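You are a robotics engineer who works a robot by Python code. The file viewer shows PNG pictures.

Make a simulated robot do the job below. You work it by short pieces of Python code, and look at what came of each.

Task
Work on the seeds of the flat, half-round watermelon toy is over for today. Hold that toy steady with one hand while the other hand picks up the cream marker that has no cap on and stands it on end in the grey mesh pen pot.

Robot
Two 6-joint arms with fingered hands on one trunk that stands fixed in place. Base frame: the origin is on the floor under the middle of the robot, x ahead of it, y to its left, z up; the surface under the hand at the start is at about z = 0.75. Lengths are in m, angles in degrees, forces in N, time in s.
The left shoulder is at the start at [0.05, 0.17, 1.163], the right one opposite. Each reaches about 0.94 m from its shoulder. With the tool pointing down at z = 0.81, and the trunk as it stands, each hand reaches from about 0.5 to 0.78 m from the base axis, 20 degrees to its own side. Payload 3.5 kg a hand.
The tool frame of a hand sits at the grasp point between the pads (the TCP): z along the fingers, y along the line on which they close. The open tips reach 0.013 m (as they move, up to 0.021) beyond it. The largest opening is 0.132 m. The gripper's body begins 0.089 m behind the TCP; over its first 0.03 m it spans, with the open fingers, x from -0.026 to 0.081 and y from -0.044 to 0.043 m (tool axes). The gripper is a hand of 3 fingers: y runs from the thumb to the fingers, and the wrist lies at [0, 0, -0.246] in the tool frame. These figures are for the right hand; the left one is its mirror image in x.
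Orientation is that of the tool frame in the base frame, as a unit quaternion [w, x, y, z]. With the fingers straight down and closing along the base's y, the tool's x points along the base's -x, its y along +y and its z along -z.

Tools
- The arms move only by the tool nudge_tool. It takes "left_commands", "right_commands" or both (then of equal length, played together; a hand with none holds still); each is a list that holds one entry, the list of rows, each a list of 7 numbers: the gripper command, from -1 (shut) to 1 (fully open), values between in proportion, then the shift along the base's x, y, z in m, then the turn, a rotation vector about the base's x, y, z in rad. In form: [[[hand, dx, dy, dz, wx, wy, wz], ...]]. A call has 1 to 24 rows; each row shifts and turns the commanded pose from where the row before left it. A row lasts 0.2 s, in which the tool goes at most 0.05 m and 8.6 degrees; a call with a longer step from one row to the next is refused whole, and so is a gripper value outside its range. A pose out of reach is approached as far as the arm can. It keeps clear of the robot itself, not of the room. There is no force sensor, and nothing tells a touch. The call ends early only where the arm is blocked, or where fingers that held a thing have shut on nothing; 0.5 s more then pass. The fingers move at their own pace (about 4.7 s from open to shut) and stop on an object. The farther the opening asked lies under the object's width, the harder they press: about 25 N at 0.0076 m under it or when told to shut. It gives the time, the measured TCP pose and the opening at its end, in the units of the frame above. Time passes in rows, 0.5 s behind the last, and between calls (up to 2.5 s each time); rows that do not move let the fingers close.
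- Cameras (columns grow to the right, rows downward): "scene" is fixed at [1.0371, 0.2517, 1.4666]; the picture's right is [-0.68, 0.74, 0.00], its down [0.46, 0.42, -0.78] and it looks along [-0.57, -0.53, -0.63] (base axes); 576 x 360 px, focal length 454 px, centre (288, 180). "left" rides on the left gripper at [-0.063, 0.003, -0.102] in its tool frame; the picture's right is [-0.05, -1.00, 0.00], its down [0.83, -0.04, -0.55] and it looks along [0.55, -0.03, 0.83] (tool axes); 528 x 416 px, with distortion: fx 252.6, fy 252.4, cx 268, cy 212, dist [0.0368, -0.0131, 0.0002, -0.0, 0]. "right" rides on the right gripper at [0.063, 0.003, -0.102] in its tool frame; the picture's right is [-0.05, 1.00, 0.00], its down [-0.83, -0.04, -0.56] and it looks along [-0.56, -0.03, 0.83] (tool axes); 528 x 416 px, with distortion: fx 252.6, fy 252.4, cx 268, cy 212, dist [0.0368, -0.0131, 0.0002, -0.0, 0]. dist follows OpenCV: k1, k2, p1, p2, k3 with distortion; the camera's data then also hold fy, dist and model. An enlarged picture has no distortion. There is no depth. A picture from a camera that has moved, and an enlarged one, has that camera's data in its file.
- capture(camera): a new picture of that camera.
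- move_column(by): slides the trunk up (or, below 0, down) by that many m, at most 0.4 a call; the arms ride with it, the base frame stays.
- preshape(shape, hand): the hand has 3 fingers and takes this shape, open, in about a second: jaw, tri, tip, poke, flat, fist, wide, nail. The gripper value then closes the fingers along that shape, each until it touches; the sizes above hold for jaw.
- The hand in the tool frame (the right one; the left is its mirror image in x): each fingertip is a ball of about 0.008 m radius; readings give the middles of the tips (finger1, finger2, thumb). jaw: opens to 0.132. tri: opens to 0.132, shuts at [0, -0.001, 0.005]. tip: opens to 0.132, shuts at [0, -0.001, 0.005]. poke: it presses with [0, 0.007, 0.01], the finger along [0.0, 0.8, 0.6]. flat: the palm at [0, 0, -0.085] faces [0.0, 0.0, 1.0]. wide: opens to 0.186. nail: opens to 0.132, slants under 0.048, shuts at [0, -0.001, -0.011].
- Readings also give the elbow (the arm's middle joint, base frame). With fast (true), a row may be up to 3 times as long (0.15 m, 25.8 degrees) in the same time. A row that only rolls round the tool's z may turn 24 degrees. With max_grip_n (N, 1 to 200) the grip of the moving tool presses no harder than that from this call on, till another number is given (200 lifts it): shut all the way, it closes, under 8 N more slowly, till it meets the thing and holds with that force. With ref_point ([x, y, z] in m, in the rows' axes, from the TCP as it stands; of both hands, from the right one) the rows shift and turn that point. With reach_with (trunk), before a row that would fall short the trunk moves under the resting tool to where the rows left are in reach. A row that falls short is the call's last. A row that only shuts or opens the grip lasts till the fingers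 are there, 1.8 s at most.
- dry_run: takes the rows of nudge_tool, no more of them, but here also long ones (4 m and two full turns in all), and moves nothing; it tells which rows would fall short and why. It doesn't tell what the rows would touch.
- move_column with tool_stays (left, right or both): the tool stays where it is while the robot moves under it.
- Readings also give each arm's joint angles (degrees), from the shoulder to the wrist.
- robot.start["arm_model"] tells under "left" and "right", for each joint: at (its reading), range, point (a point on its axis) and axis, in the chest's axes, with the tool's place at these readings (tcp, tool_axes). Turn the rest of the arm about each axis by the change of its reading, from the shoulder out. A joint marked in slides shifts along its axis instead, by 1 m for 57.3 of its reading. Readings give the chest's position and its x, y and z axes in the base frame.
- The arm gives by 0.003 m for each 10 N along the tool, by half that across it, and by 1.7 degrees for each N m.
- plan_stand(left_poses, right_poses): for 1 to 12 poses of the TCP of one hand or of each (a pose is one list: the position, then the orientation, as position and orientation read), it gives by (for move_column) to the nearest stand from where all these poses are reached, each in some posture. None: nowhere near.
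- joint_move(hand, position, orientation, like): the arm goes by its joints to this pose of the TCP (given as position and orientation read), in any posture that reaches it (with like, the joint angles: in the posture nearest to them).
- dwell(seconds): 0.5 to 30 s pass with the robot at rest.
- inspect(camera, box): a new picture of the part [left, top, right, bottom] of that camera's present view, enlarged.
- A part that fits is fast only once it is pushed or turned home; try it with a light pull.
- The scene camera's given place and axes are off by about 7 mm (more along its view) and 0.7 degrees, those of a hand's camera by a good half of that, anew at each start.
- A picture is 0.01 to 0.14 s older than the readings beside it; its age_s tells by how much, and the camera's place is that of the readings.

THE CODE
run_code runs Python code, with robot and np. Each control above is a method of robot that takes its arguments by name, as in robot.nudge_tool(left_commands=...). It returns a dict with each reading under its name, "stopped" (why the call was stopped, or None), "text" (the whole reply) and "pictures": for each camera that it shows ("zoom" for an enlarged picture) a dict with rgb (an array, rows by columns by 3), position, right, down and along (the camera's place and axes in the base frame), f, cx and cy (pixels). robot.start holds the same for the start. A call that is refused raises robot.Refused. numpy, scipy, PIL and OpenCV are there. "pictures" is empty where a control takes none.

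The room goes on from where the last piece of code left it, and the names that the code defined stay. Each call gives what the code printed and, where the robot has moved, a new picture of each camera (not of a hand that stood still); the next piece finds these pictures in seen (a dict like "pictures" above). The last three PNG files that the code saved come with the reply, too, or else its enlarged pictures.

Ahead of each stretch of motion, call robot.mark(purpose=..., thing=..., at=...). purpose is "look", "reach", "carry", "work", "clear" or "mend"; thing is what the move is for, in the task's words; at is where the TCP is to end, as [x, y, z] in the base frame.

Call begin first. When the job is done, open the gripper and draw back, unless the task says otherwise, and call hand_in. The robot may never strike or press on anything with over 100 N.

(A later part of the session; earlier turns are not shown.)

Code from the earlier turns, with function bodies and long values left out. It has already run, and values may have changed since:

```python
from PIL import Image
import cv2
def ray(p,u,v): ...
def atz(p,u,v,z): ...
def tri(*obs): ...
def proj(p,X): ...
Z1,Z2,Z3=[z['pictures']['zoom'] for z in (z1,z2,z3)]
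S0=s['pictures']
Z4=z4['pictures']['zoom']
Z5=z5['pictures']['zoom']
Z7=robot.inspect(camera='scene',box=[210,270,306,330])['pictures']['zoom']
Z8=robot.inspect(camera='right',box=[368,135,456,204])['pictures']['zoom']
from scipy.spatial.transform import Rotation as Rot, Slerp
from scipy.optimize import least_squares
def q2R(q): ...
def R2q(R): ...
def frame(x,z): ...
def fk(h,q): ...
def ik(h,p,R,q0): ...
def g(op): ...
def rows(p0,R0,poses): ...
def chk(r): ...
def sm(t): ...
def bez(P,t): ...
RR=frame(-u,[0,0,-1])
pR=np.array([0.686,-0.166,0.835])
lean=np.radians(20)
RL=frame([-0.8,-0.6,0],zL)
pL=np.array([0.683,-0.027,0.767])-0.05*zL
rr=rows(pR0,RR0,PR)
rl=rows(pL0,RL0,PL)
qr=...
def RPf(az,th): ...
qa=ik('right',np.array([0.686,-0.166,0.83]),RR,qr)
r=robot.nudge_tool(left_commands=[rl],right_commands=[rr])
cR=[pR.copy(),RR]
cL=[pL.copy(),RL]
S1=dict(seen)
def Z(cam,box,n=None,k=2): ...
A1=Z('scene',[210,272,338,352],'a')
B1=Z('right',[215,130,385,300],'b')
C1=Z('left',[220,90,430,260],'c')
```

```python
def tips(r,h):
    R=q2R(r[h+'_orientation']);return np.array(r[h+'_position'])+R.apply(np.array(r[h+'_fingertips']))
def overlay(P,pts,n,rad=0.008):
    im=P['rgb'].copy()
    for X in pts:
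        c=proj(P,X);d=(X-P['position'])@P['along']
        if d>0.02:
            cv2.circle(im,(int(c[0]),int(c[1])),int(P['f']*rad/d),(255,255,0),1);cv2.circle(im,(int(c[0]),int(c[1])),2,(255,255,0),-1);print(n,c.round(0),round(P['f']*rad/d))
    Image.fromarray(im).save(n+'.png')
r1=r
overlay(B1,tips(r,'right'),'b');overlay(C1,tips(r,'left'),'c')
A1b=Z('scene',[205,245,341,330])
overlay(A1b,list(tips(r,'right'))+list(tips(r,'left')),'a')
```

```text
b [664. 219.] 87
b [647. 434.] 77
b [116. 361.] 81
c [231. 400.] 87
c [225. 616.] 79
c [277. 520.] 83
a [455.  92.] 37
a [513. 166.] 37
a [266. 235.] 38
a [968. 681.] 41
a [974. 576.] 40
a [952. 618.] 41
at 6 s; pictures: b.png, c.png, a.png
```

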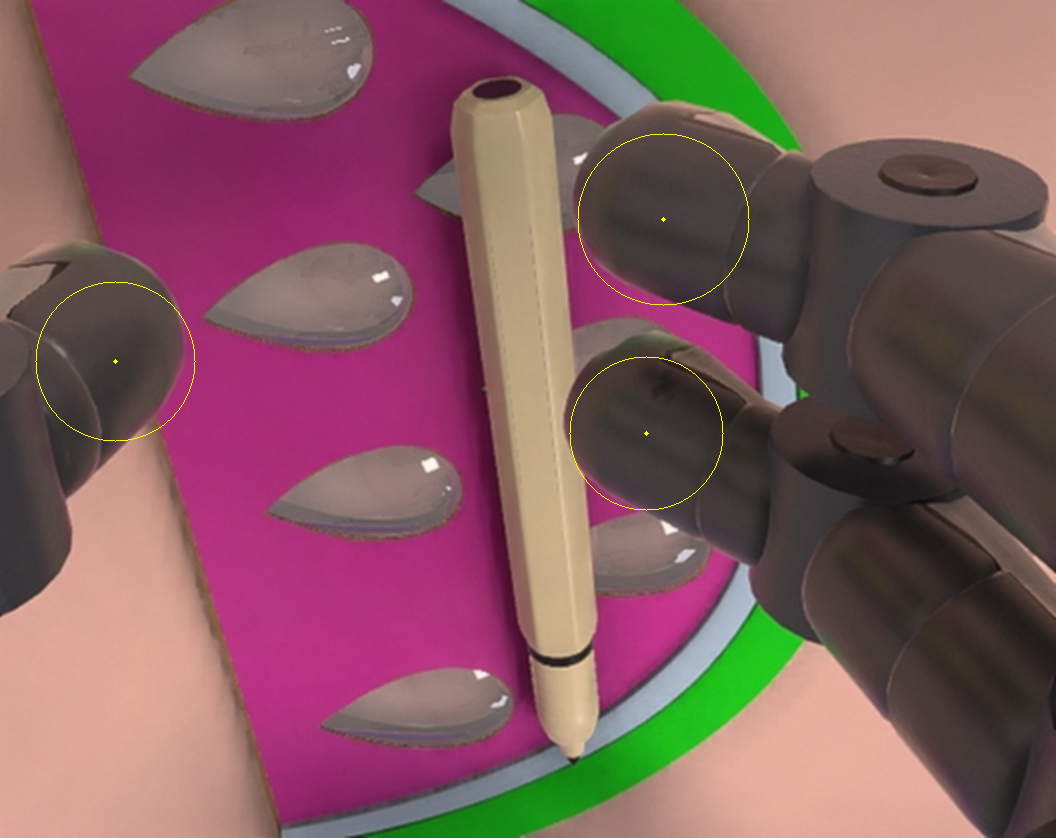

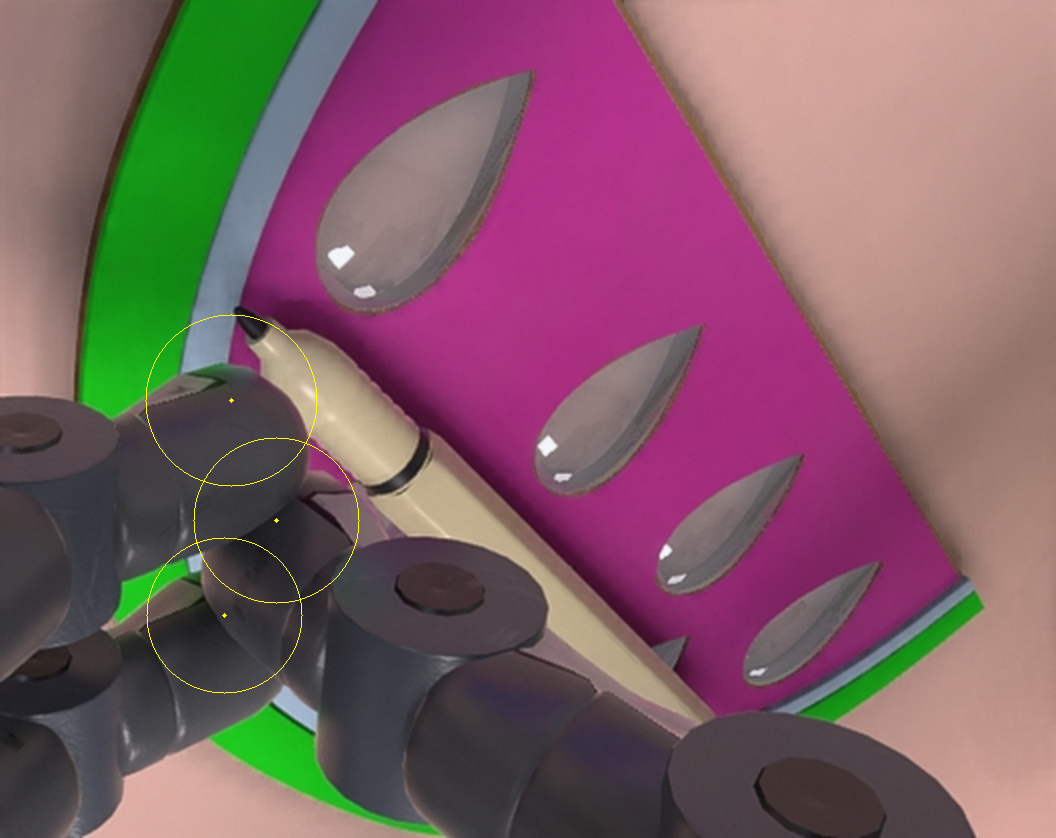

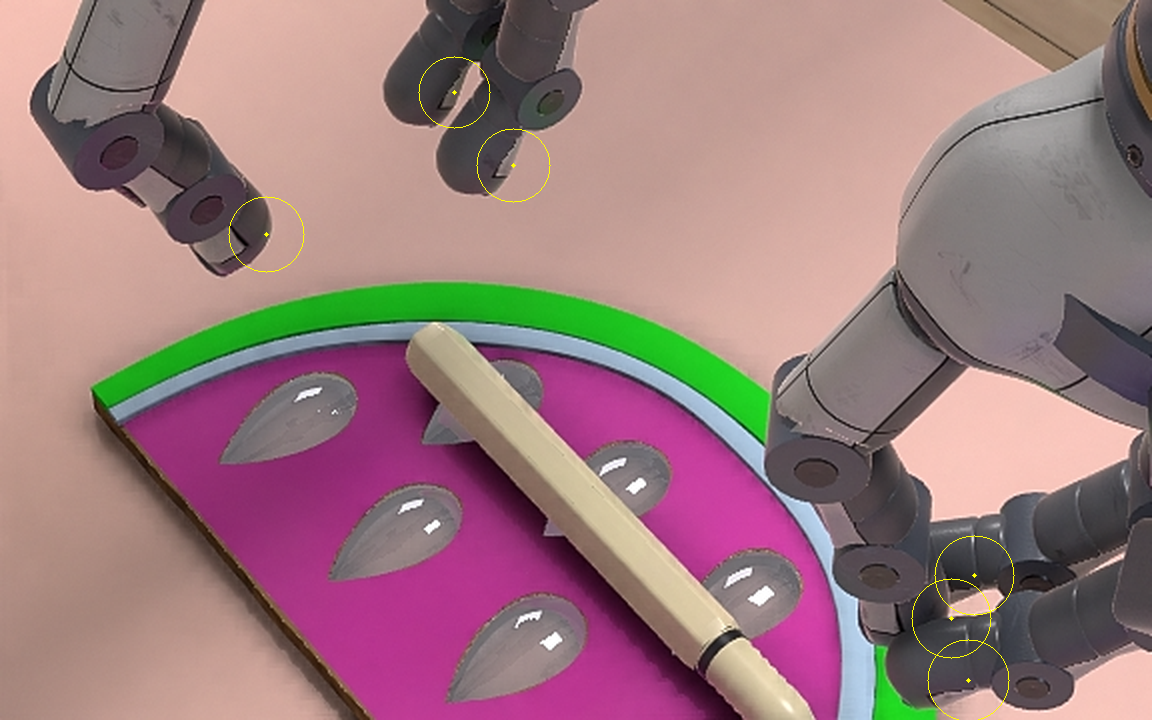

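```python
def x2(p,k=2):
    q=dict(p)
    for a in ('f','cx','cy'):q[a]=p[a]*k
    return q
Z7b,Z8b=x2(Z7),x2(Z8)
# (camera, picture, u, v, sigma px)
OBS={
's1':[('s',A1,188,249,2),('r',B1,129,76,3),('l',C1,880,562,3),('r',Z8b,337,646,3)],
's6':[('s',A1,303,374,2),('r',B1,203,317,3),('l',C1,803,455,3),('r',Z8b,568,659,3)],
's7':[('s',A1,428,503,2),('r',B1,266,512,3),('l',C1,703,325,3)],
's5':[('s',A1,601,703,2),('r',B1,320,728,3),('l',C1,534,71,3)],
's2':[('s',A1,402,230,2),('r',B1,414,192,3),('l',C1,688,637,3)],
'cornerR':[('s',A1,52,167,2),('l',C1,984,608,3),('r',Z8b,123,694,3),('r',S1['right'],187.5,96,1.5)],
'cornerL':[('l',S1['left'],300,12,1.5),('r',S1['right'],253,311,1.5)],
'tip':[('s',A1,840,576,2),('r',B1,574,762,3),('l',C1,237,310,3)],
'butt':[('s',A1,408,118,8),('r',B1,497,89,3)],
'card1':[('r',Z4,46,300,2),('s',Z5,57,191,2)],
'card2':[('r',Z4,214,309,2),('s',Z5,145,300,2)],
'rim':[('r',Z4,263,322,3),('s',Z5,238,125,3)],
'base':[('r',Z4,264,232,3),('s',Z5,274,266,4)],
'star':[('s',Z2,284,18,2),('r',S0['right'],173,114,1)],
'heart':[('s',Z2,349,66,2),('r',S0['right'],245,111,1)],
}
tr,tl=tips(r1,'right'),tips(r1,'left')
KN=[('s',A1b,420,89,4,tr[0]),('s',A1b,473,158,4,tr[1]),('s',A1b,234,232,5,tr[2]),('s',A1b,926,668,5,tl[0]),
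('r',B1,661,192,7,tr[0]),('r',B1,642,415,7,tr[1]),('r',B1,103,334,7,tr[2]),('l',C1,222,450,8,tl[0]),('l',C1,284,556,10,tl[2])]
def corr(P,e):
    M=np.c_[P['right'],P['down'],P['along']];q=dict(P);q['position']=P['position']+M@e[:3]
    M=M@Rot.from_rotvec(e[3:]).as_matrix();q['right'],q['down'],q['along']=M.T;return q
def BA():
    names=list(OBS);X0=np.array([tri(*[(o[1],o[2],o[3]) for o in OBS[n]])[0] for n in names])
    sig={'s':np.r_[.006,.006,.01,[np.radians(.6)]*3],'r':np.r_[[.003]*3,[np.radians(.35)]*3]};sig['l']=sig['r']
    def f(x):
        E={c:x[6*i:6*i+6] for i,c in enumerate('srl')};X=x[18:].reshape(-1,3);res=[E[c]/sig[c] for c in 'srl']
        for n,P in zip(names,X):
            for c,p,a,b,sg in OBS[n]:res.append((proj(corr(p,E[c]),P)-[a,b])/sg)
        for c,p,a,b,sg,P in KN:res.append((proj(corr(p,E[c]),P)-[a,b])/sg)
        return np.concatenate(res)
    so=least_squares(f,np.r_[np.zeros(18),X0.ravel()],loss='soft_l1',x_scale=0.01)
    sd=np.sqrt(np.diag(np.linalg.inv(so.jac.T@so.jac)))[18:].reshape(-1,3)
    E={c:so.x[6*i:6*i+6] for i,c in enumerate('srl')};X=dict(zip(names,so.x[18:].reshape(-1,3)))
    print('rms',np.sqrt(np.mean(so.fun**2)),np.abs(so.fun).max());print(E)
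    for n,d in zip(names,sd):print(n,X[n],d)
    return E,X
E,X=BA()
d=X['tip']-X['butt'];print(np.linalg.norm(d),d/np.linalg.norm(d))
B1c=corr(B1,E['r']);A1c=corr(A1,E['s']);C1c=corr(C1,E['l'])
zc=X['butt'][2]
print('width',np.linalg.norm(atz(B1c,458,200,zc)-atz(B1c,560,200,zc)))
for uv in [(240,130),(258,130),(262,70),(285,75),(280,40),(305,45),(318,45)]:print(uv,atz(corr(S1['left'],E['l']),*uv,X['cornerL'][2]))
```

```text
rms 0.4915313992687813 1.8649638621113225
{'s': array([ 0.0033, -0.0018, -0.0071, -0.0019,  0.0058, -0.0009]), 'r': array([ 0.0016,  0.003 ,  0.0042,  0.0077, -0.0054, -0.0065]), 'l': array([ 0.0005, -0.0033, -0.0056, -0.0001,  0.0001,  0.0067])}
s1 [ 0.7205 -0.1753  0.7567] [0.0006 0.0006 0.0009]
s6 [ 0.7251 -0.1351  0.7568] [0.0006 0.0006 0.0009]
s7 [ 0.729  -0.0945  0.7573] [0.0006 0.0006 0.0009]
s5 [ 0.7371 -0.0394  0.7579] [0.0007 0.0008 0.001 ]
s2 [ 0.6863 -0.1458  0.7565] [0.0005 0.0005 0.0009]
cornerR [ 0.727 -0.211  0.759] [0.0007 0.0007 0.001 ]
cornerL [0.7581 0.0081 0.7595] [0.0012 0.0013 0.0019]
tip [ 0.6892 -0.0212  0.764 ] [0.0006 0.0007 0.0009]
butt [ 0.6699 -0.1609  0.765 ] [0.0006 0.0009 0.0021]
card1 [ 0.7709 -0.5686  0.752 ] [0.0022 0.0019 0.0028]
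card2 [ 0.7816 -0.4688  0.752 ] [0.0018 0.0016 0.0023]
rim [ 0.7272 -0.4375  0.8471] [0.0019 0.0017 0.0024]
base [ 0.7283 -0.4371  0.7566] [0.0021 0.0019 0.003 ]
star [ 0.5539 -0.6024  0.7531] [0.0023 0.0028 0.0048]
heart [ 0.5553 -0.4741  0.7505] [0.002  0.0021 0.004 ]
0.1410218954783003 [ 0.1368  0.9906 -0.0071]
width 0.014979760623965017
(240, 130) [ 0.6917 -0.0001  0.7595]
(258, 130) [ 0.6982 -0.0097  0.7595]
(262, 70) [0.7252 0.0084 0.7595]
(285, 75) [ 0.7318 -0.0042  0.7595]
(280, 40) [0.7422 0.009  0.7595]
(305, 45) [ 0.75   -0.0041  0.7595]
(318, 45) [ 0.7551 -0.0105  0.7595]
at 6 s; pictures: none, as the robot has not moved
```

```python
u=X['tip']-X['butt'];u[2]=0;u/=np.linalg.norm(u);n_=np.array([u[1],-u[0],0])
for nm,uv in dict(s2a=(531,165),s2b=(495,140),s2c=(522,192),s3a=(668,260),s3b=(620,226),s3c=(640,303)).items():
    P=atz(A1c,*uv,0.758);print(nm,P,'along',round((P-X['butt'])@u,4),'across',round((P-X['butt'])@n_,4))
for nm,uv in dict(s2top=(575,114),s2bot=(570,231),s3top=(620,318),s6end=(413,295),s1end=(373,55),s1bot=(280,121)).items():
    P=atz(B1c,*uv,0.758);print(nm,P,'along',round((P-X['butt'])@u,4),'across',round((P-X['butt'])@n_,4))
RR2=frame(-u,[0,0,-1]);G=X['butt']+0.023*u;G[2]=0.771
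pR2=G+[0,0,0.018]
yw=np.radians(18);nrm=np.array([-np.sin(yw),np.cos(yw),0]);zL=-nrm*np.sin(lean)+np.array([0,0,-np.cos(lean)])
RL2=frame([-np.cos(yw),-np.sin(yw),0],zL);pL2=np.array([0.729,0.0005,0.7695])
def sl(A,B,t):return Slerp([0,1],Rot.concatenate([A,B]))(float(np.clip(t,0,1)))
N=10;PR=[];PL=[]
for i in range(1,N+1):
    t=sm(i/N)
    PR.append((g(0.030),bez([cR[0],pR2+[0,0,0.025],pR2],t),sl(cR[1],RR2,t)))
    PL.append((-1,bez([cL[0],pL2+[0,0,0.035],pL2+[0,0,0.015],pL2],t),sl(cL[1],RL2,sm(i/(N-2)))))
rr=rows(*cR,PR);rl=rows(*cL,PL);print(chk(rr),chk(rl))
print(ik('right',G,RR2,np.array(r['right_joint angles'])).round(1),ik('left',pL2,RL2,np.array(r['left_joint angles'])).round(1))
print(robot.dry_run(left_commands=[rl],right_commands=[rr])['text'])
```

```text
s2a [ 0.6567 -0.1365  0.758 ] along 0.0223 across -0.0164
s2b [ 0.6572 -0.1468  0.758 ] along 0.0122 across -0.0145
s2c [ 0.663 -0.133  0.758] along 0.0266 across -0.0106
s3a [ 0.6547 -0.0985  0.758 ] along 0.0598 across -0.0236
s3b [ 0.6553 -0.1117  0.758 ] along 0.0467 across -0.0212
s3c [ 0.6665 -0.0955  0.758 ] along 0.0643 across -0.0124
s2top [ 0.66   -0.1514  0.758 ] along 0.0081 across -0.0112
s2bot [ 0.6647 -0.1331  0.758 ] along 0.0268 across -0.009
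s3top [ 0.6602 -0.1156  0.758 ] along 0.0435 across -0.0158
s6end [ 0.6911 -0.1295  0.758 ] along 0.034 across 0.0167
s1end [ 0.6858 -0.1685  0.758 ] along -0.0053 across 0.0167
s1bot [ 0.7018 -0.1631  0.758 ] along 0.0022 across 0.0319
(np.float64(0.008510478850229885), np.float64(0.9345608422406465)) (np.float64(0.014375856709171731), np.float64(3.4643952709166776))
[  -2.9   77.    -0.    12.6    0.   -77.  -169.2] [ -7.8  76.3  -0.   14.8  19.3 -68.5 109.9]
every row is in reach
left fingertips at the last pose, as now bent (base frame): [[0.74, 0.006, 0.764], [0.717, -0.001, 0.764], [0.731, -0.004, 0.768]]
right fingertips at the last pose, as now bent (base frame): [[0.645, -0.146, 0.785], [0.648, -0.123, 0.785], [0.699, -0.142, 0.786]]
at 6 s; pictures: scene
```

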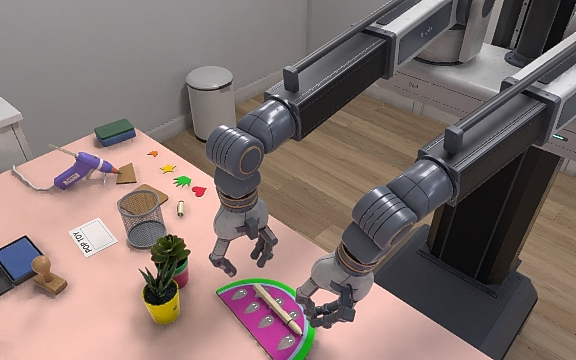

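```python
robot.mark(purpose='reach',thing='watermelon toy, to hold it steady by its rind',at=list(map(float,pL2)))
r=robot.nudge_tool(left_commands=[rl],right_commands=[rr]);print(r['text'])
cR=[pR2.copy(),RR2];cL=[pL2.copy(),RL2]
print(pL2,pR2,tips(r,'left'),tips(r,'right'))
r2=r
A2=Z('scene',[205,272,345,360],'a')
B2=Z('right',[180,110,370,300],'b')
C2=Z('left',[170,130,380,300],'c')
```

```text
clock: 8.3
left_position: [0.7282, 0.0021, 0.7715]
left_orientation: [0.027, -0.155, 0.972, -0.173]
left_opening: 0.0
left_shape: jaw
left_fingertips: [[-0.0123, 0.0027, 0.0052], [0.0119, 0.0026, 0.0048], [-0.0006, -0.0063, 0.0034]]
left_joint angles: [-7.7, 76.4, 0.0, 14.7, 19.4, -68.5, 109.8]
left_elbow: [0.6024, 0.0942, 1.0303]
right_position: [0.6726, -0.1383, 0.7907]
right_orientation: [0.0, -0.657, 0.754, 0.001]
right_opening: 0.0303
right_shape: jaw
right_fingertips: [[0.0124, 0.0236, 0.0049], [-0.012, 0.0227, 0.006], [-0.0005, -0.024, 0.0041]]
right_joint angles: [-2.8, 78.6, 0.0, 12.3, 0.1, -78.5, -169.3]
right_elbow: [0.575, -0.1428, 1.0535]
left joints allow a turn about the tool's z of: [280.0, -60.0]
right joints allow a turn about the tool's z of: [340.0, 0.0]
trunk travel left (down, up): [-0.648, 0.062]
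chest position: [0.0008, 0.0001, 1.1604]
chest axes: [[1.0, 0.0001, -0.0009], [-0.0001, 1.0, 0.0], [0.0009, 0.0, 1.0]]
[0.729  0.0005 0.7695] [ 0.6731 -0.1381  0.789 ] [[ 0.7397  0.0066  0.7657]
 [ 0.7166 -0.0009  0.7661]
 [ 0.731  -0.0044  0.7705]] [[ 0.6475 -0.1473  0.7858]
 [ 0.6517 -0.1233  0.7848]
 [ 0.6964 -0.1411  0.7866]]
at 9 s; pictures: scene, right, left, a.png, b.png, c.png
```

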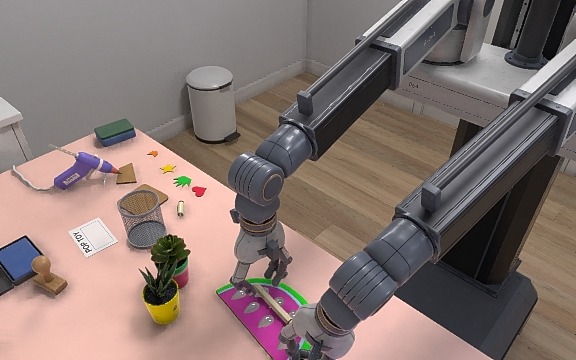

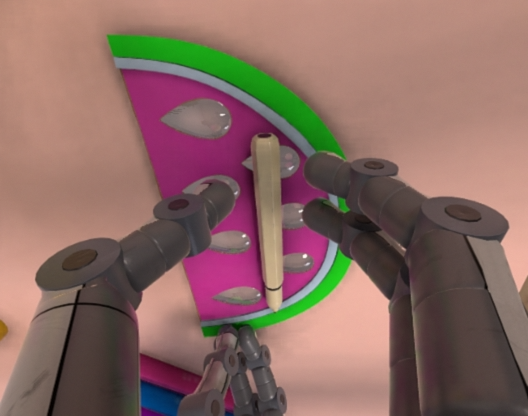

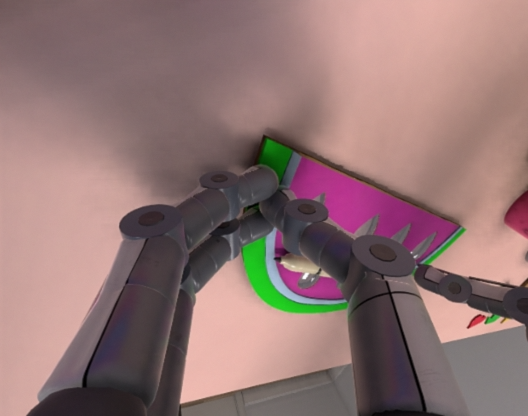

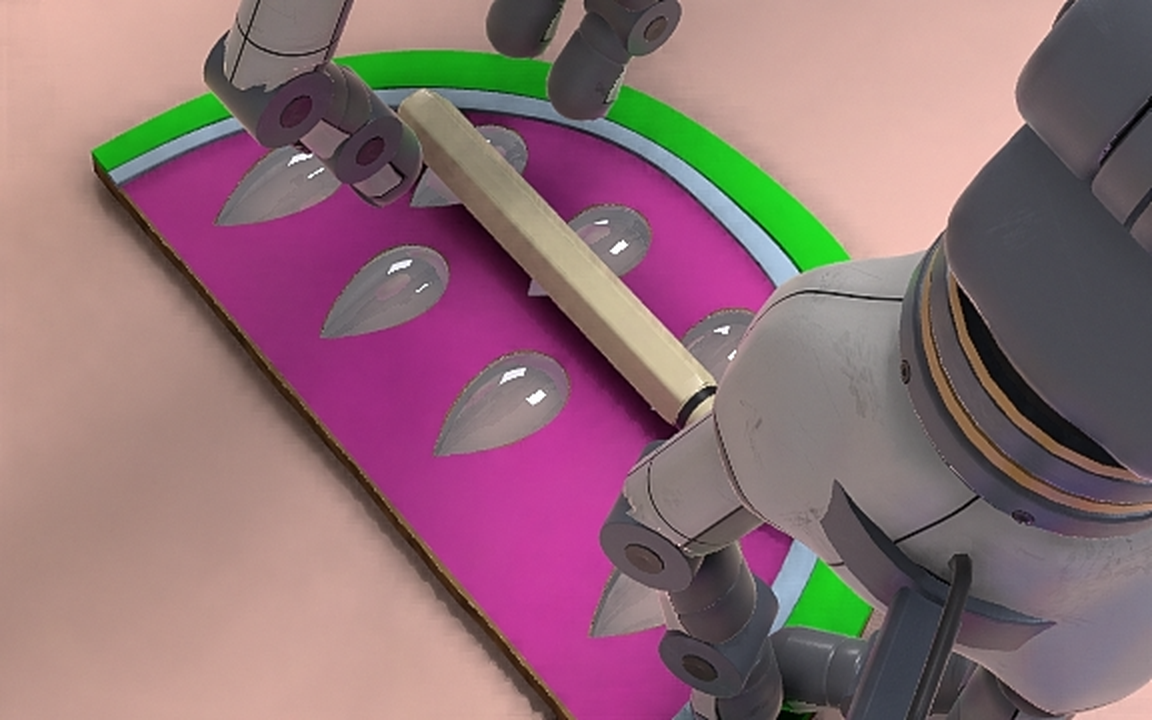

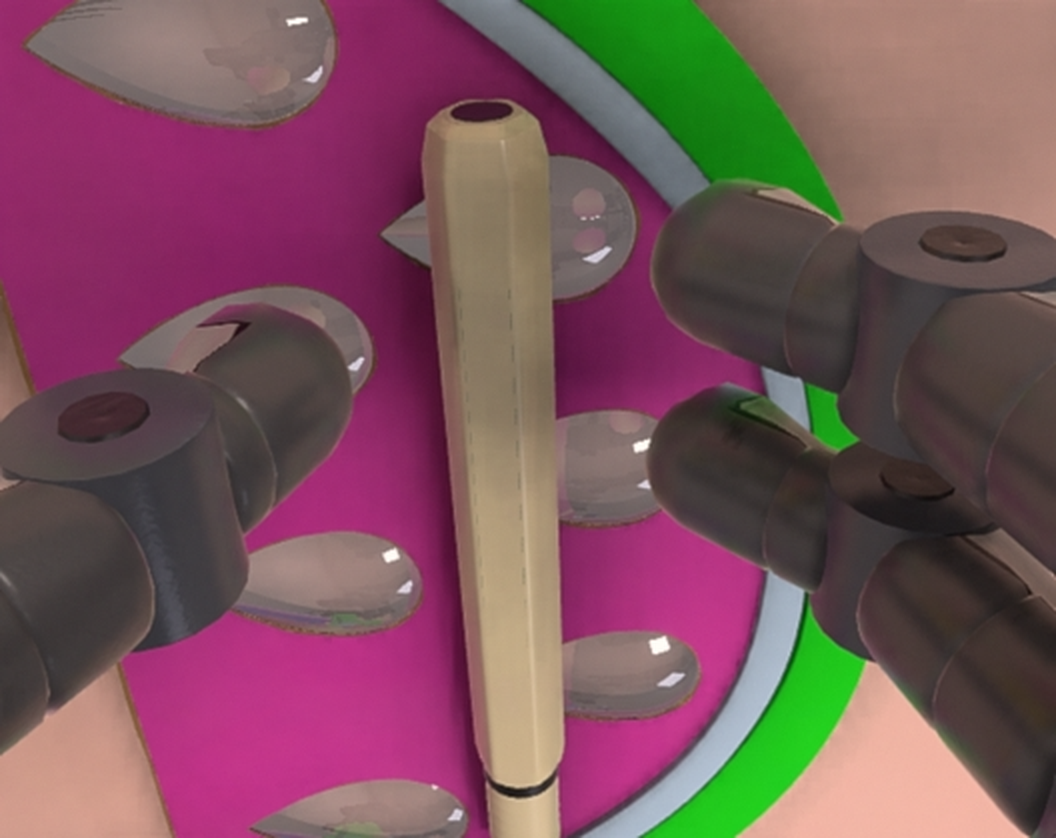

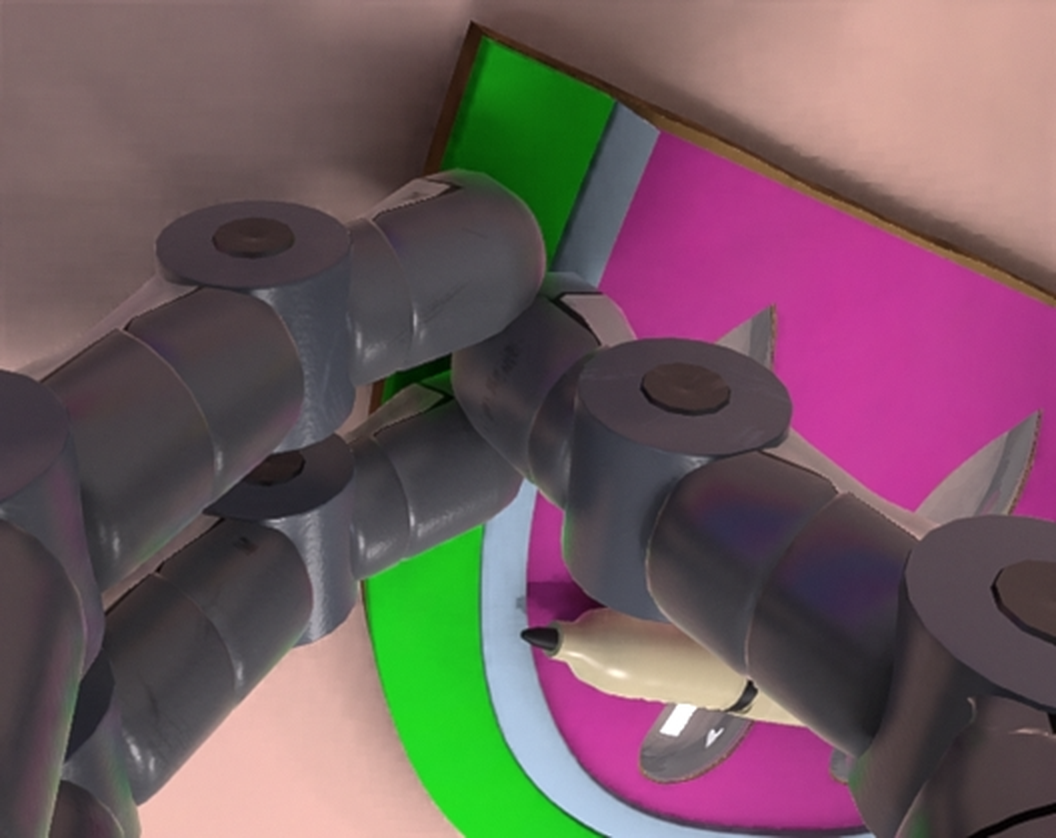

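```python
S2=dict(seen)
for k,o in {'s1':[('r',B2,22,44,3)],'s6':[('r',B2,117,359,3)],'s2':[('r',B2,379,234,3)],'s5':[('r',B2,249,828,3),('l',C2,774,305,3)],'s7':[('l',C2,1041,410,3)],
 'cornerL':[('l',C2,483,37,3),('r',S2['right'],204,337,1.5),('s',A2,874,608,3)],'cornerR':[('r',S2['right'],107,35,1.5)],'tip':[('l',C2,522,636,3)],'butt':[('r',B2,481,111,3)]}.items():OBS[k]+=o
tr,tl=tips(r2,'right'),tips(r2,'left')
KN+=[('s',A2,585,84,4,tr[1]),('s',A2,522,21,4,tr[0]),('r',B2,729,262,7,tr[0]),('r',B2,716,460,7,tr[1]),('r',B2,280,388,7,tr[2]),('l',C2,460,256,8,tl[0])]
E,X=BA()
B2c=corr(B2,E['r']);B1c=corr(B1,E['r']);A2c=corr(A2,E['s']);A1c=corr(A1,E['s']);C1c=corr(C1,E['l'])
# marker axis from the mid-lines of its outline
def plane(P,a,b):
    o,d1=ray(P,*a);_,d2=ray(P,*b);n=np.cross(d1,d2);return n/np.linalg.norm(n),o
n1,o1=plane(B2c,(487,200),(519,700))
for P,pts in ((A1c,[(440,156),(570,293),(705,434)]),(C1c,[(400,462),(610,662)])):
    for uv in pts:
        o,d=ray(P,*uv);print(o+d*((o1-o)@n1)/(d@n1))
c=robot.capture(camera='right');print(c['text'],c['pictures']['right']['position'],B2['position'],r['pictures']['right']['position'] if 'right' in r['pictures'] else None)
```

```text
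rms 8.38529894539697 82.3427864596966
{'s': array([ 0.0028, -0.0038, -0.0091, -0.0044,  0.0072,  0.0038]), 'r': array([ 0.0002,  0.0047,  0.0025,  0.0123, -0.0066, -0.0046]), 'l': array([ 0.0003, -0.0024, -0.0059,  0.009 , -0.0007,  0.0123])}
s1 [ 0.7207 -0.176   0.7556] [0.0007 0.0007 0.0011]
s6 [ 0.7254 -0.1356  0.7557] [0.0007 0.0006 0.001 ]
s7 [ 0.73   -0.0943  0.7576] [0.0006 0.0006 0.001 ]
s5 [ 0.738  -0.0398  0.7572] [0.0006 0.0007 0.001 ]
s2 [ 0.6867 -0.1463  0.7553] [0.0007 0.0007 0.0011]
cornerR [ 0.7272 -0.212   0.7579] [0.0008 0.0007 0.0011]
cornerL [0.7594 0.0085 0.759 ] [0.0008 0.0008 0.0014]
tip [ 0.6904 -0.0207  0.7638] [0.0007 0.0007 0.001 ]
butt [ 0.6691 -0.1613  0.7624] [0.0011 0.0009 0.0024]
card1 [ 0.7698 -0.571   0.7513] [0.002  0.0019 0.0029]
card2 [ 0.7809 -0.471   0.7512] [0.0017 0.0015 0.0024]
rim [ 0.7264 -0.4392  0.8469] [0.0018 0.0016 0.0023]
base [ 0.7276 -0.4389  0.7557] [0.0021 0.0019 0.0031]
star [ 0.5522 -0.6049  0.7516] [0.0023 0.0028 0.0049]
heart [ 0.5539 -0.4758  0.7488] [0.002  0.0021 0.004 ]
[ 0.6699 -0.1513  0.7596]
[ 0.6759 -0.1072  0.7587]
[ 0.6818 -0.064   0.7582]
[ 0.6792 -0.096   0.7143]
[ 0.6674 -0.1826  0.7156]
taken [ 0.6577 -0.2025  0.8894] [ 0.6577 -0.2025  0.8894] None
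at 9 s; pictures: none, as the robot has not moved
```

```python
for n in OBS:
    keep=[]
    for o in OBS[n]:
        e=(proj(corr(o[1],E[o[0]]),X[n])-[o[2],o[3]])/o[4]
        if np.abs(e).max()>2.5:print(n,o[0],o[2:],e)
        if np.abs(e).max()<15:keep.append(o)
    OBS[n]=keep
for c_,p,a,b,sg,P in KN:print(c_,a,b,((proj(corr(p,E[c_]),P)-[a,b])/sg).round(1))
E,X=BA()
B2c=corr(B2,E['r']);B1c=corr(B1,E['r']);A2c=corr(A2,E['s']);A1c=corr(A1,E['s']);C2c=corr(C2,E['l'])
for k in ('s5','s7','s6','cornerL','tip'):print(k,proj(C2c,X[k]),proj(A2c,X[k]))
n1,o1=plane(B2c,(487,200),(519,700))
for P,pts in ((A1c,[(440,156),(570,293),(705,434)]),):
    for uv in pts:
        o,d=ray(P,*uv);print(o+d*((o1-o)@n1)/(d@n1))
```

```text
s1 r (129, 76, 3) [ 4.5896 -2.3014]
s1 r (22, 44, 3) [-0.5944  3.8354]
s6 r (203, 317, 3) [ 3.0538 -3.0922]
s5 r (320, 728, 3) [ 1.2167 -2.8295]
s5 r (249, 828, 3) [-3.0302  0.7835]
s2 r (414, 192, 3) [ 1.8416 -2.6743]
s2 r (379, 234, 3) [-4.2935  1.2818]
cornerR r (107, 35, 1.5) [-0.2918  3.5819]
cornerL s (874, 608, 3) [-60.0888  82.3428]
butt r (497, 89, 3) [ 4.3616 -4.2897]
s 420 89 [-0.1 -0.7]
s 473 158 [1.1 0.2]
s 234 232 [-0.1 -0.7]
s 926 668 [ 0.4 -0.7]
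r 661 192 [ 2.3 -1.8]
r 642 415 [ 2.3 -1.5]
r 103 334 [ 2.  -1.1]
l 222 450 [ 0.7 -0.5]
l 284 556 [-1.2  0.3]
s 585 84 [-0.7  2.2]
s 522 21 [-0.5  0.6]
r 729 262 [-3.1  2.2]
r 716 460 [-4.1  1.7]
r 280 388 [-2.9  3.2]
l 460 256 [-0.4  0.6]
rms 1.397945677287641 4.708896342788677
{'s': array([ 0.0042, -0.0038, -0.0073, -0.0048,  0.0053,  0.003 ]), 'r': array([ 0.0002,  0.0047,  0.0028,  0.0125, -0.0062, -0.0048]), 'l': array([ 0.0006, -0.0027, -0.0062,  0.0066, -0.0023,  0.0117])}
s1 [ 0.7206 -0.1759  0.7556] [0.0007 0.0007 0.0011]
s6 [ 0.7253 -0.1355  0.7557] [0.0006 0.0006 0.001 ]
s7 [ 0.7299 -0.0943  0.7577] [0.0006 0.0006 0.001 ]
s5 [ 0.7379 -0.0398  0.7572] [0.0006 0.0007 0.0011]
s2 [ 0.6866 -0.1463  0.7553] [0.0007 0.0007 0.0011]
cornerR [ 0.7271 -0.2119  0.7579] [0.0007 0.0007 0.0011]
cornerL [0.7597 0.0082 0.7583] [0.0007 0.0008 0.0013]
tip [ 0.6902 -0.0208  0.7639] [0.0006 0.0007 0.001 ]
butt [ 0.6691 -0.1612  0.7625] [0.0011 0.0009 0.0024]
card1 [ 0.7701 -0.5709  0.7507] [0.002  0.0019 0.0029]
card2 [ 0.7811 -0.4708  0.7507] [0.0017 0.0015 0.0025]
rim [ 0.7266 -0.439   0.8464] [0.0017 0.0016 0.0023]
base [ 0.7277 -0.4388  0.7553] [0.0021 0.0019 0.0031]
star [ 0.5525 -0.6051  0.7507] [0.0023 0.0028 0.0049]
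heart [ 0.5542 -0.4758  0.7482] [0.002  0.0021 0.004 ]
s5 [770.4474 304.4661] [590.4558 638.3972]
s7 [1041.1365  408.9034] [434.0361 457.1949]
s6 [1189.0684  452.8769] [319.9    339.8714]
cornerL [483.0196  37.6447] [690.526  859.4615]
tip [522.1888 637.7515] [808.6437 524.1113]
[ 0.6698 -0.1513  0.7596]
[ 0.6758 -0.1072  0.7589]
[ 0.6817 -0.064   0.7585]
at 9 s; pictures: none, as the robot has not moved
```

```python
def key(c,p):return (c,)+tuple(np.round(p['position'],4))
def BA2():
    names=list(OBS);X0=np.array([X[n] if n in X else tri(*[(o[1],o[2],o[3]) for o in OBS[n]])[0] for n in names])
    views=sorted({key(o[0],o[1]) for n in names for o in OBS[n] if o[0]!='s'}|{key(o[0],o[1]) for o in KN if o[0]!='s'});nv=len(views)
    sig={'s':np.r_[.006,.006,.01,[np.radians(.6)]*3],'r':np.r_[[.003]*3,[np.radians(.35)]*3]};sig['l']=sig['r'];sv=np.r_[[.0007]*3,[np.radians(.2)]*3]
    def mk(x):
        E={c:x[6*i:6*i+6] for i,c in enumerate('srl')};V=dict(zip(views,x[18:18+6*nv].reshape(-1,6)))
        return E,V,(lambda c,p:corr(p,E[c]+V.get(key(c,p),0)))
    def f(x):
        E,V,cc=mk(x);XX=x[18+6*nv:].reshape(-1,3);res=[E[c]/sig[c] for c in 'srl']+[v/sv for v in V.values()]
        for n,P in zip(names,XX):
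            for c,p,a,b,sg in OBS[n]:res.append((proj(cc(c,p),P)-[a,b])/sg)
        for c,p,a,b,sg,P in KN:res.append((proj(cc(c,p),P)-[a,b])/(1.4*sg))
        zs=np.array([XX[names.index(k)][2] for k in ('s1','s6','s7','s5','s2')]);res.append((zs-zs.mean())/0.0003)
        return np.concatenate(res)
    so=least_squares(f,np.r_[np.zeros(18+6*nv),X0.ravel()],x_scale=0.01)
    sd=np.sqrt(np.diag(np.linalg.inv(so.jac.T@so.jac)))[18+6*nv:].reshape(-1,3)
    XX=dict(zip(names,so.x[18+6*nv:].reshape(-1,3)));E,V,cc=mk(so.x)
    print('rms',np.sqrt(np.mean(so.fun**2)),np.abs(so.fun).max());print(E)
    for n,d in zip(names,sd):print(n,XX[n],d)
    return cc,XX
cc,X=BA2()
def midline(P,rowsv,lo,hi):
    im=P['rgb'].astype(int);R_,G_,B_=im[...,0],im[...,1],im[...,2]
    m=(G_>B_+8)&(R_>G_)&(R_-G_<45)&(R_>105)
    out=[]
    for v,a,b in zip(rowsv,lo,hi):
        xs=np.where(m[v,a:b])[0]+a;out.append((xs.min(),xs.max()+1,v))
    return out
print(midline(B2,[200,350,700],[400,400,440],[570,580,580]))
print(midline(A1,[180,250,340,420],[380,440,540,620],[500,600,680,740]))
A1c=cc('s',A1);B2c=cc('r',B2)
n1,o1=plane(B2c,(487,200),(519,700))
for a,b,v in midline(A1,[180,250,340,420],[380,440,540,620],[500,600,680,740]):
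    o,d=ray(A1c,(a+b)/2,v);print(o+d*((o1-o)@n1)/(d@n1))
```

```text
rms 0.5059778508823802 1.8454487026498003
{'s': array([ 0.0037, -0.0014, -0.0059, -0.0021,  0.0054,  0.0007]), 'r': array([-0.0008,  0.0043,  0.0052,  0.0096, -0.0016, -0.0042]), 'l': array([ 0.0002, -0.0031, -0.0049,  0.0002,  0.0003,  0.0044])}
s1 [ 0.7206 -0.1754  0.7567] [0.0005 0.0005 0.0007]
s6 [ 0.7251 -0.1351  0.7567] [0.0005 0.0005 0.0007]
s7 [ 0.729  -0.0948  0.7568] [0.0005 0.0005 0.0007]
s5 [ 0.7372 -0.0399  0.7569] [0.0005 0.0006 0.0007]
s2 [ 0.6865 -0.1457  0.7566] [0.0004 0.0004 0.0007]
cornerR [ 0.727  -0.211   0.7586] [0.0006 0.0006 0.0009]
cornerL [0.7586 0.0082 0.7579] [0.0007 0.0008 0.0011]
tip [ 0.6892 -0.0215  0.7632] [0.0005 0.0006 0.0008]
butt [ 0.6703 -0.1607  0.7649] [0.0005 0.0007 0.002 ]
card1 [ 0.7705 -0.5684  0.7519] [0.0018 0.0018 0.0026]
card2 [ 0.7813 -0.469   0.7518] [0.0015 0.0015 0.0022]
rim [ 0.727  -0.4378  0.8467] [0.0016 0.0015 0.0022]
base [ 0.7281 -0.4373  0.7563] [0.0018 0.0018 0.0028]
star [ 0.554  -0.6024  0.753 ] [0.0021 0.0027 0.0045]
heart [ 0.5554 -0.4744  0.75  ] [0.0018 0.002  0.0037]
[(np.int64(437), np.int64(551), 200), (np.int64(442), np.int64(552), 350), (np.int64(484), np.int64(563), 700)]
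[(np.int64(421), np.int64(500), 180), (np.int64(486), np.int64(578), 250), (np.int64(572), np.int64(662), 340), (np.int64(646), np.int64(740), 420)]
[ 0.6728 -0.1417  0.7635]
[ 0.676  -0.1175  0.7648]
[ 0.6797 -0.0898  0.7641]
[ 0.6829 -0.0659  0.7636]
at 9 s; pictures: none, as the robot has not moved
```

```python
G=np.array([0.6735,-0.1378,0.7703])
pL3=cL[0]+[0,0,-0.0025]
N=5;PR=[];PL=[]
for i in range(1,N+1):
    PR.append((g(0.030),cR[0]+(G-cR[0])*sm(i/N),RR2));PL.append((-1,cL[0]+(pL3-cL[0])*sm(i/3),RL2))
robot.mark(purpose='reach',thing='cream marker with no cap, while the left hand holds the toy',at=list(map(float,G)))
r=robot.nudge_tool(left_commands=[rows(*cL,PL)],right_commands=[rows(*cR,PR)]);cR=[G.copy(),RR2];cL=[pL3.copy(),RL2]
print(r['stopped'],r['left_position'],r['right_position'],tips(r,'left'),tips(r,'right'))
if r['stopped'] is None:
    r=robot.nudge_tool(right_commands=[[[-1,0,0,0,0,0,0]]],max_grip_n=12);print(r['text'])
    print(tips(r,'left'),tips(r,'right'))
r3=r
A3=Z('scene',[205,272,345,360],'a')
B3=Z('right',[180,110,370,300],'b')
```

```text
None [0.7275, 0.0023, 0.7695] [0.6721, -0.1378, 0.7727] [[ 0.7387  0.0064  0.7649]
 [ 0.7158 -0.0016  0.7654]
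 [ 0.7289 -0.0041  0.7692]] [[ 0.6475 -0.1463  0.768 ]
 [ 0.6513 -0.1228  0.7667]
 [ 0.6959 -0.1406  0.7686]]
clock: 12.6
left_position: [0.7276, 0.0021, 0.7693]
left_orientation: [0.027, -0.154, 0.972, -0.173]
left_opening: 0.0
left_shape: jaw
left_fingertips: [[-0.0119, 0.002, 0.0042], [0.0123, 0.0014, 0.0039], [0.0007, -0.006, 0.0025]]
left_joint angles: [-7.7, 76.3, 0.0, 14.7, 19.5, -68.3, 109.7]
left_elbow: [0.6065, 0.0954, 1.0264]
right_position: [0.6727, -0.138, 0.7723]
right_orientation: [0.0, -0.657, 0.754, 0.0]
right_opening: 0.0063
right_shape: jaw
right_fingertips: [[0.0124, 0.0114, 0.0061], [-0.0126, 0.0107, 0.0062], [-0.0004, -0.0141, 0.0036]]
right_joint angles: [-3.0, 77.0, 0.0, 12.6, 0.0, -77.0, -169.1]
right_elbow: [0.5719, -0.1442, 1.0405]
right joints allow a turn about the tool's z of: [340.0, 0.0]
trunk travel left (down, up): [-0.648, 0.062]
chest position: [0.0006, 0.0001, 1.1603]
chest axes: [[1.0, 0.0, -0.0007], [0.0, 1.0, 0.0], [0.0007, 0.0, 1.0]]
[[ 0.7388  0.0062  0.7647]
 [ 0.7159 -0.0017  0.7652]
 [ 0.7289 -0.0043  0.769 ]] [[ 0.6597 -0.1487  0.7662]
 [ 0.6638 -0.1241  0.7661]
 [ 0.6867 -0.1395  0.7687]]
at 13 s; pictures: scene, right, a.png, b.png
```

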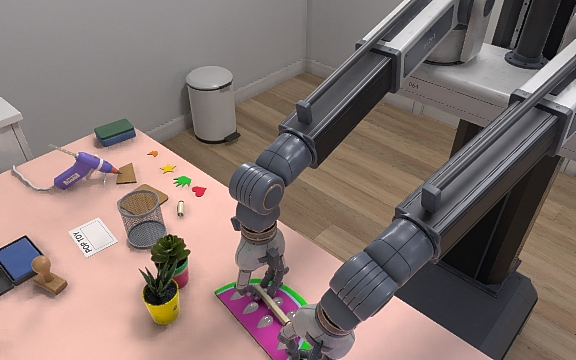

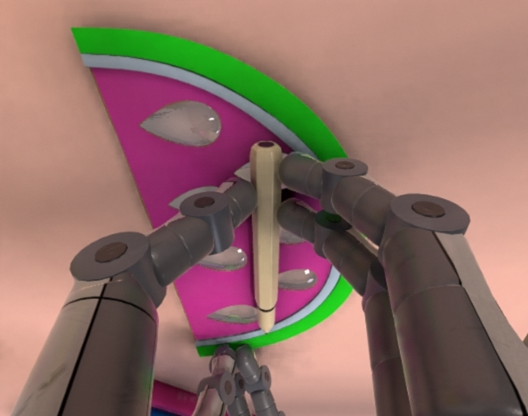

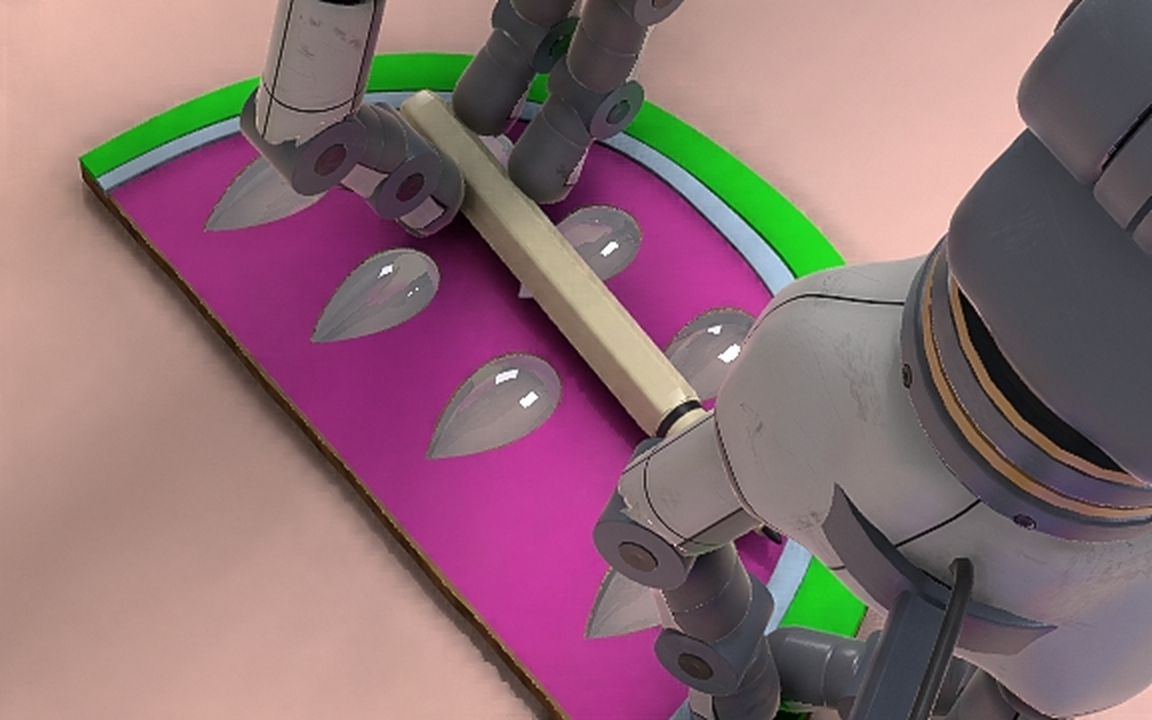

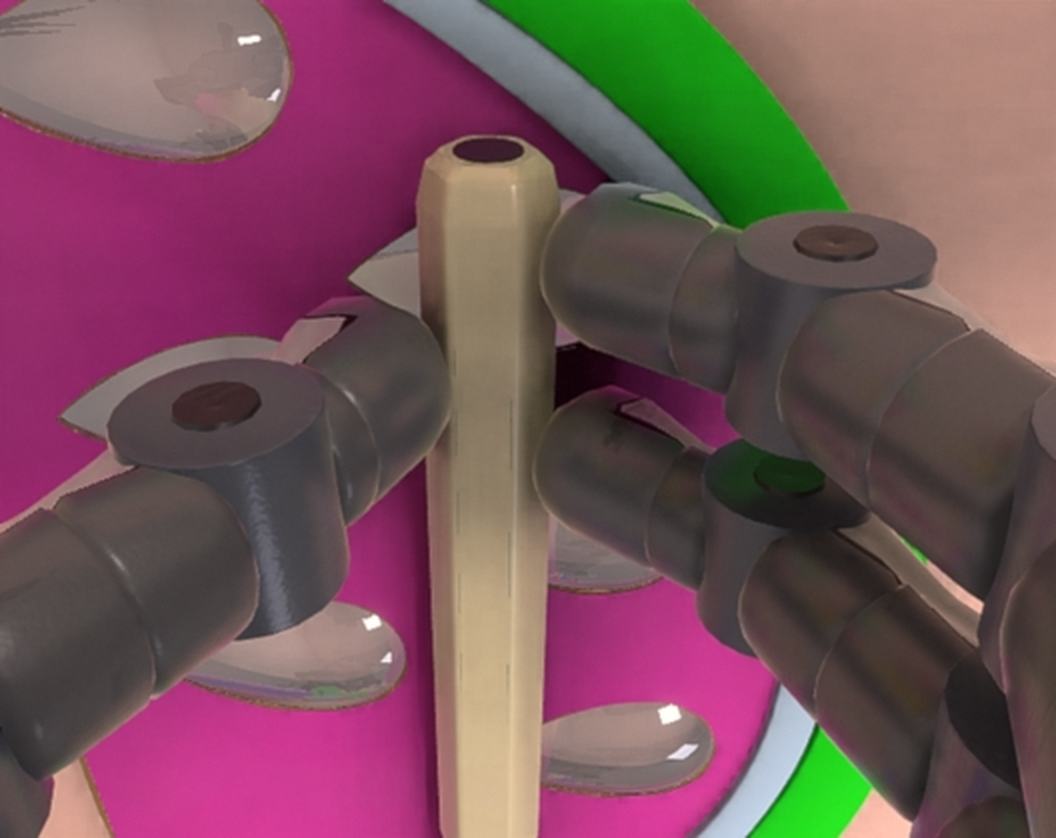

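```python
pU=cR[0]+[0,-0.002,0.04]
PR=[(-1,cR[0]+np.array([0,dy,dz]),RR2) for dy,dz in ((0,0.003),(0,0.009),(0,0.017),(0,0.026),(-0.001,0.035),(-0.002,0.04))]
robot.mark(purpose='carry',thing='cream marker with no cap, up off the held toy',at=list(map(float,pU)))
r=robot.nudge_tool(right_commands=[rows(*cR,PR)]);cR=[pU.copy(),RR2];print(r['text'])
r4=r
A4=Z('scene',[205,252,365,352],'a')
B4=Z('right',[160,120,380,345],'b')
C4=Z('left',[260,180,528,400],'c')
```

```text
clock: 14.5
left_position: [0.7277, 0.0023, 0.7695]
left_orientation: [0.027, -0.154, 0.972, -0.173]
left_opening: 0.0
left_shape: jaw
left_fingertips: [[-0.0119, 0.002, 0.0042], [0.0123, 0.0014, 0.0039], [0.0007, -0.006, 0.0025]]
left_joint angles: [-7.6, 76.3, 0.0, 14.7, 19.5, -68.4, 109.7]
left_elbow: [0.6081, 0.0966, 1.0254]
right_position: [0.6726, -0.1408, 0.8098]
right_orientation: [0.0, -0.657, 0.754, 0.0]
right_opening: 0.0001
right_shape: jaw
right_fingertips: [[0.012, 0.0021, 0.0042], [-0.0127, 0.0018, 0.0038], [-0.0002, -0.0029, 0.0021]]
right_joint angles: [-2.8, 80.5, 0.0, 12.1, 0.0, -80.4, -169.3]
right_elbow: [0.5733, -0.1456, 1.0775]
right joints allow a turn about the tool's z of: [340.0, 0.0]
trunk travel left (down, up): [-0.648, 0.062]
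chest position: [0.0009, -0.0001, 1.1603]
chest axes: [[1.0, -0.0001, -0.001], [0.0001, 1.0, 0.0002], [0.001, -0.0002, 1.0]]
stopped in row 6 (right hand): the held thing left the tool; the commanded pose is now the measured one
at 15 s; pictures: scene, right, a.png, b.png, c.png
```

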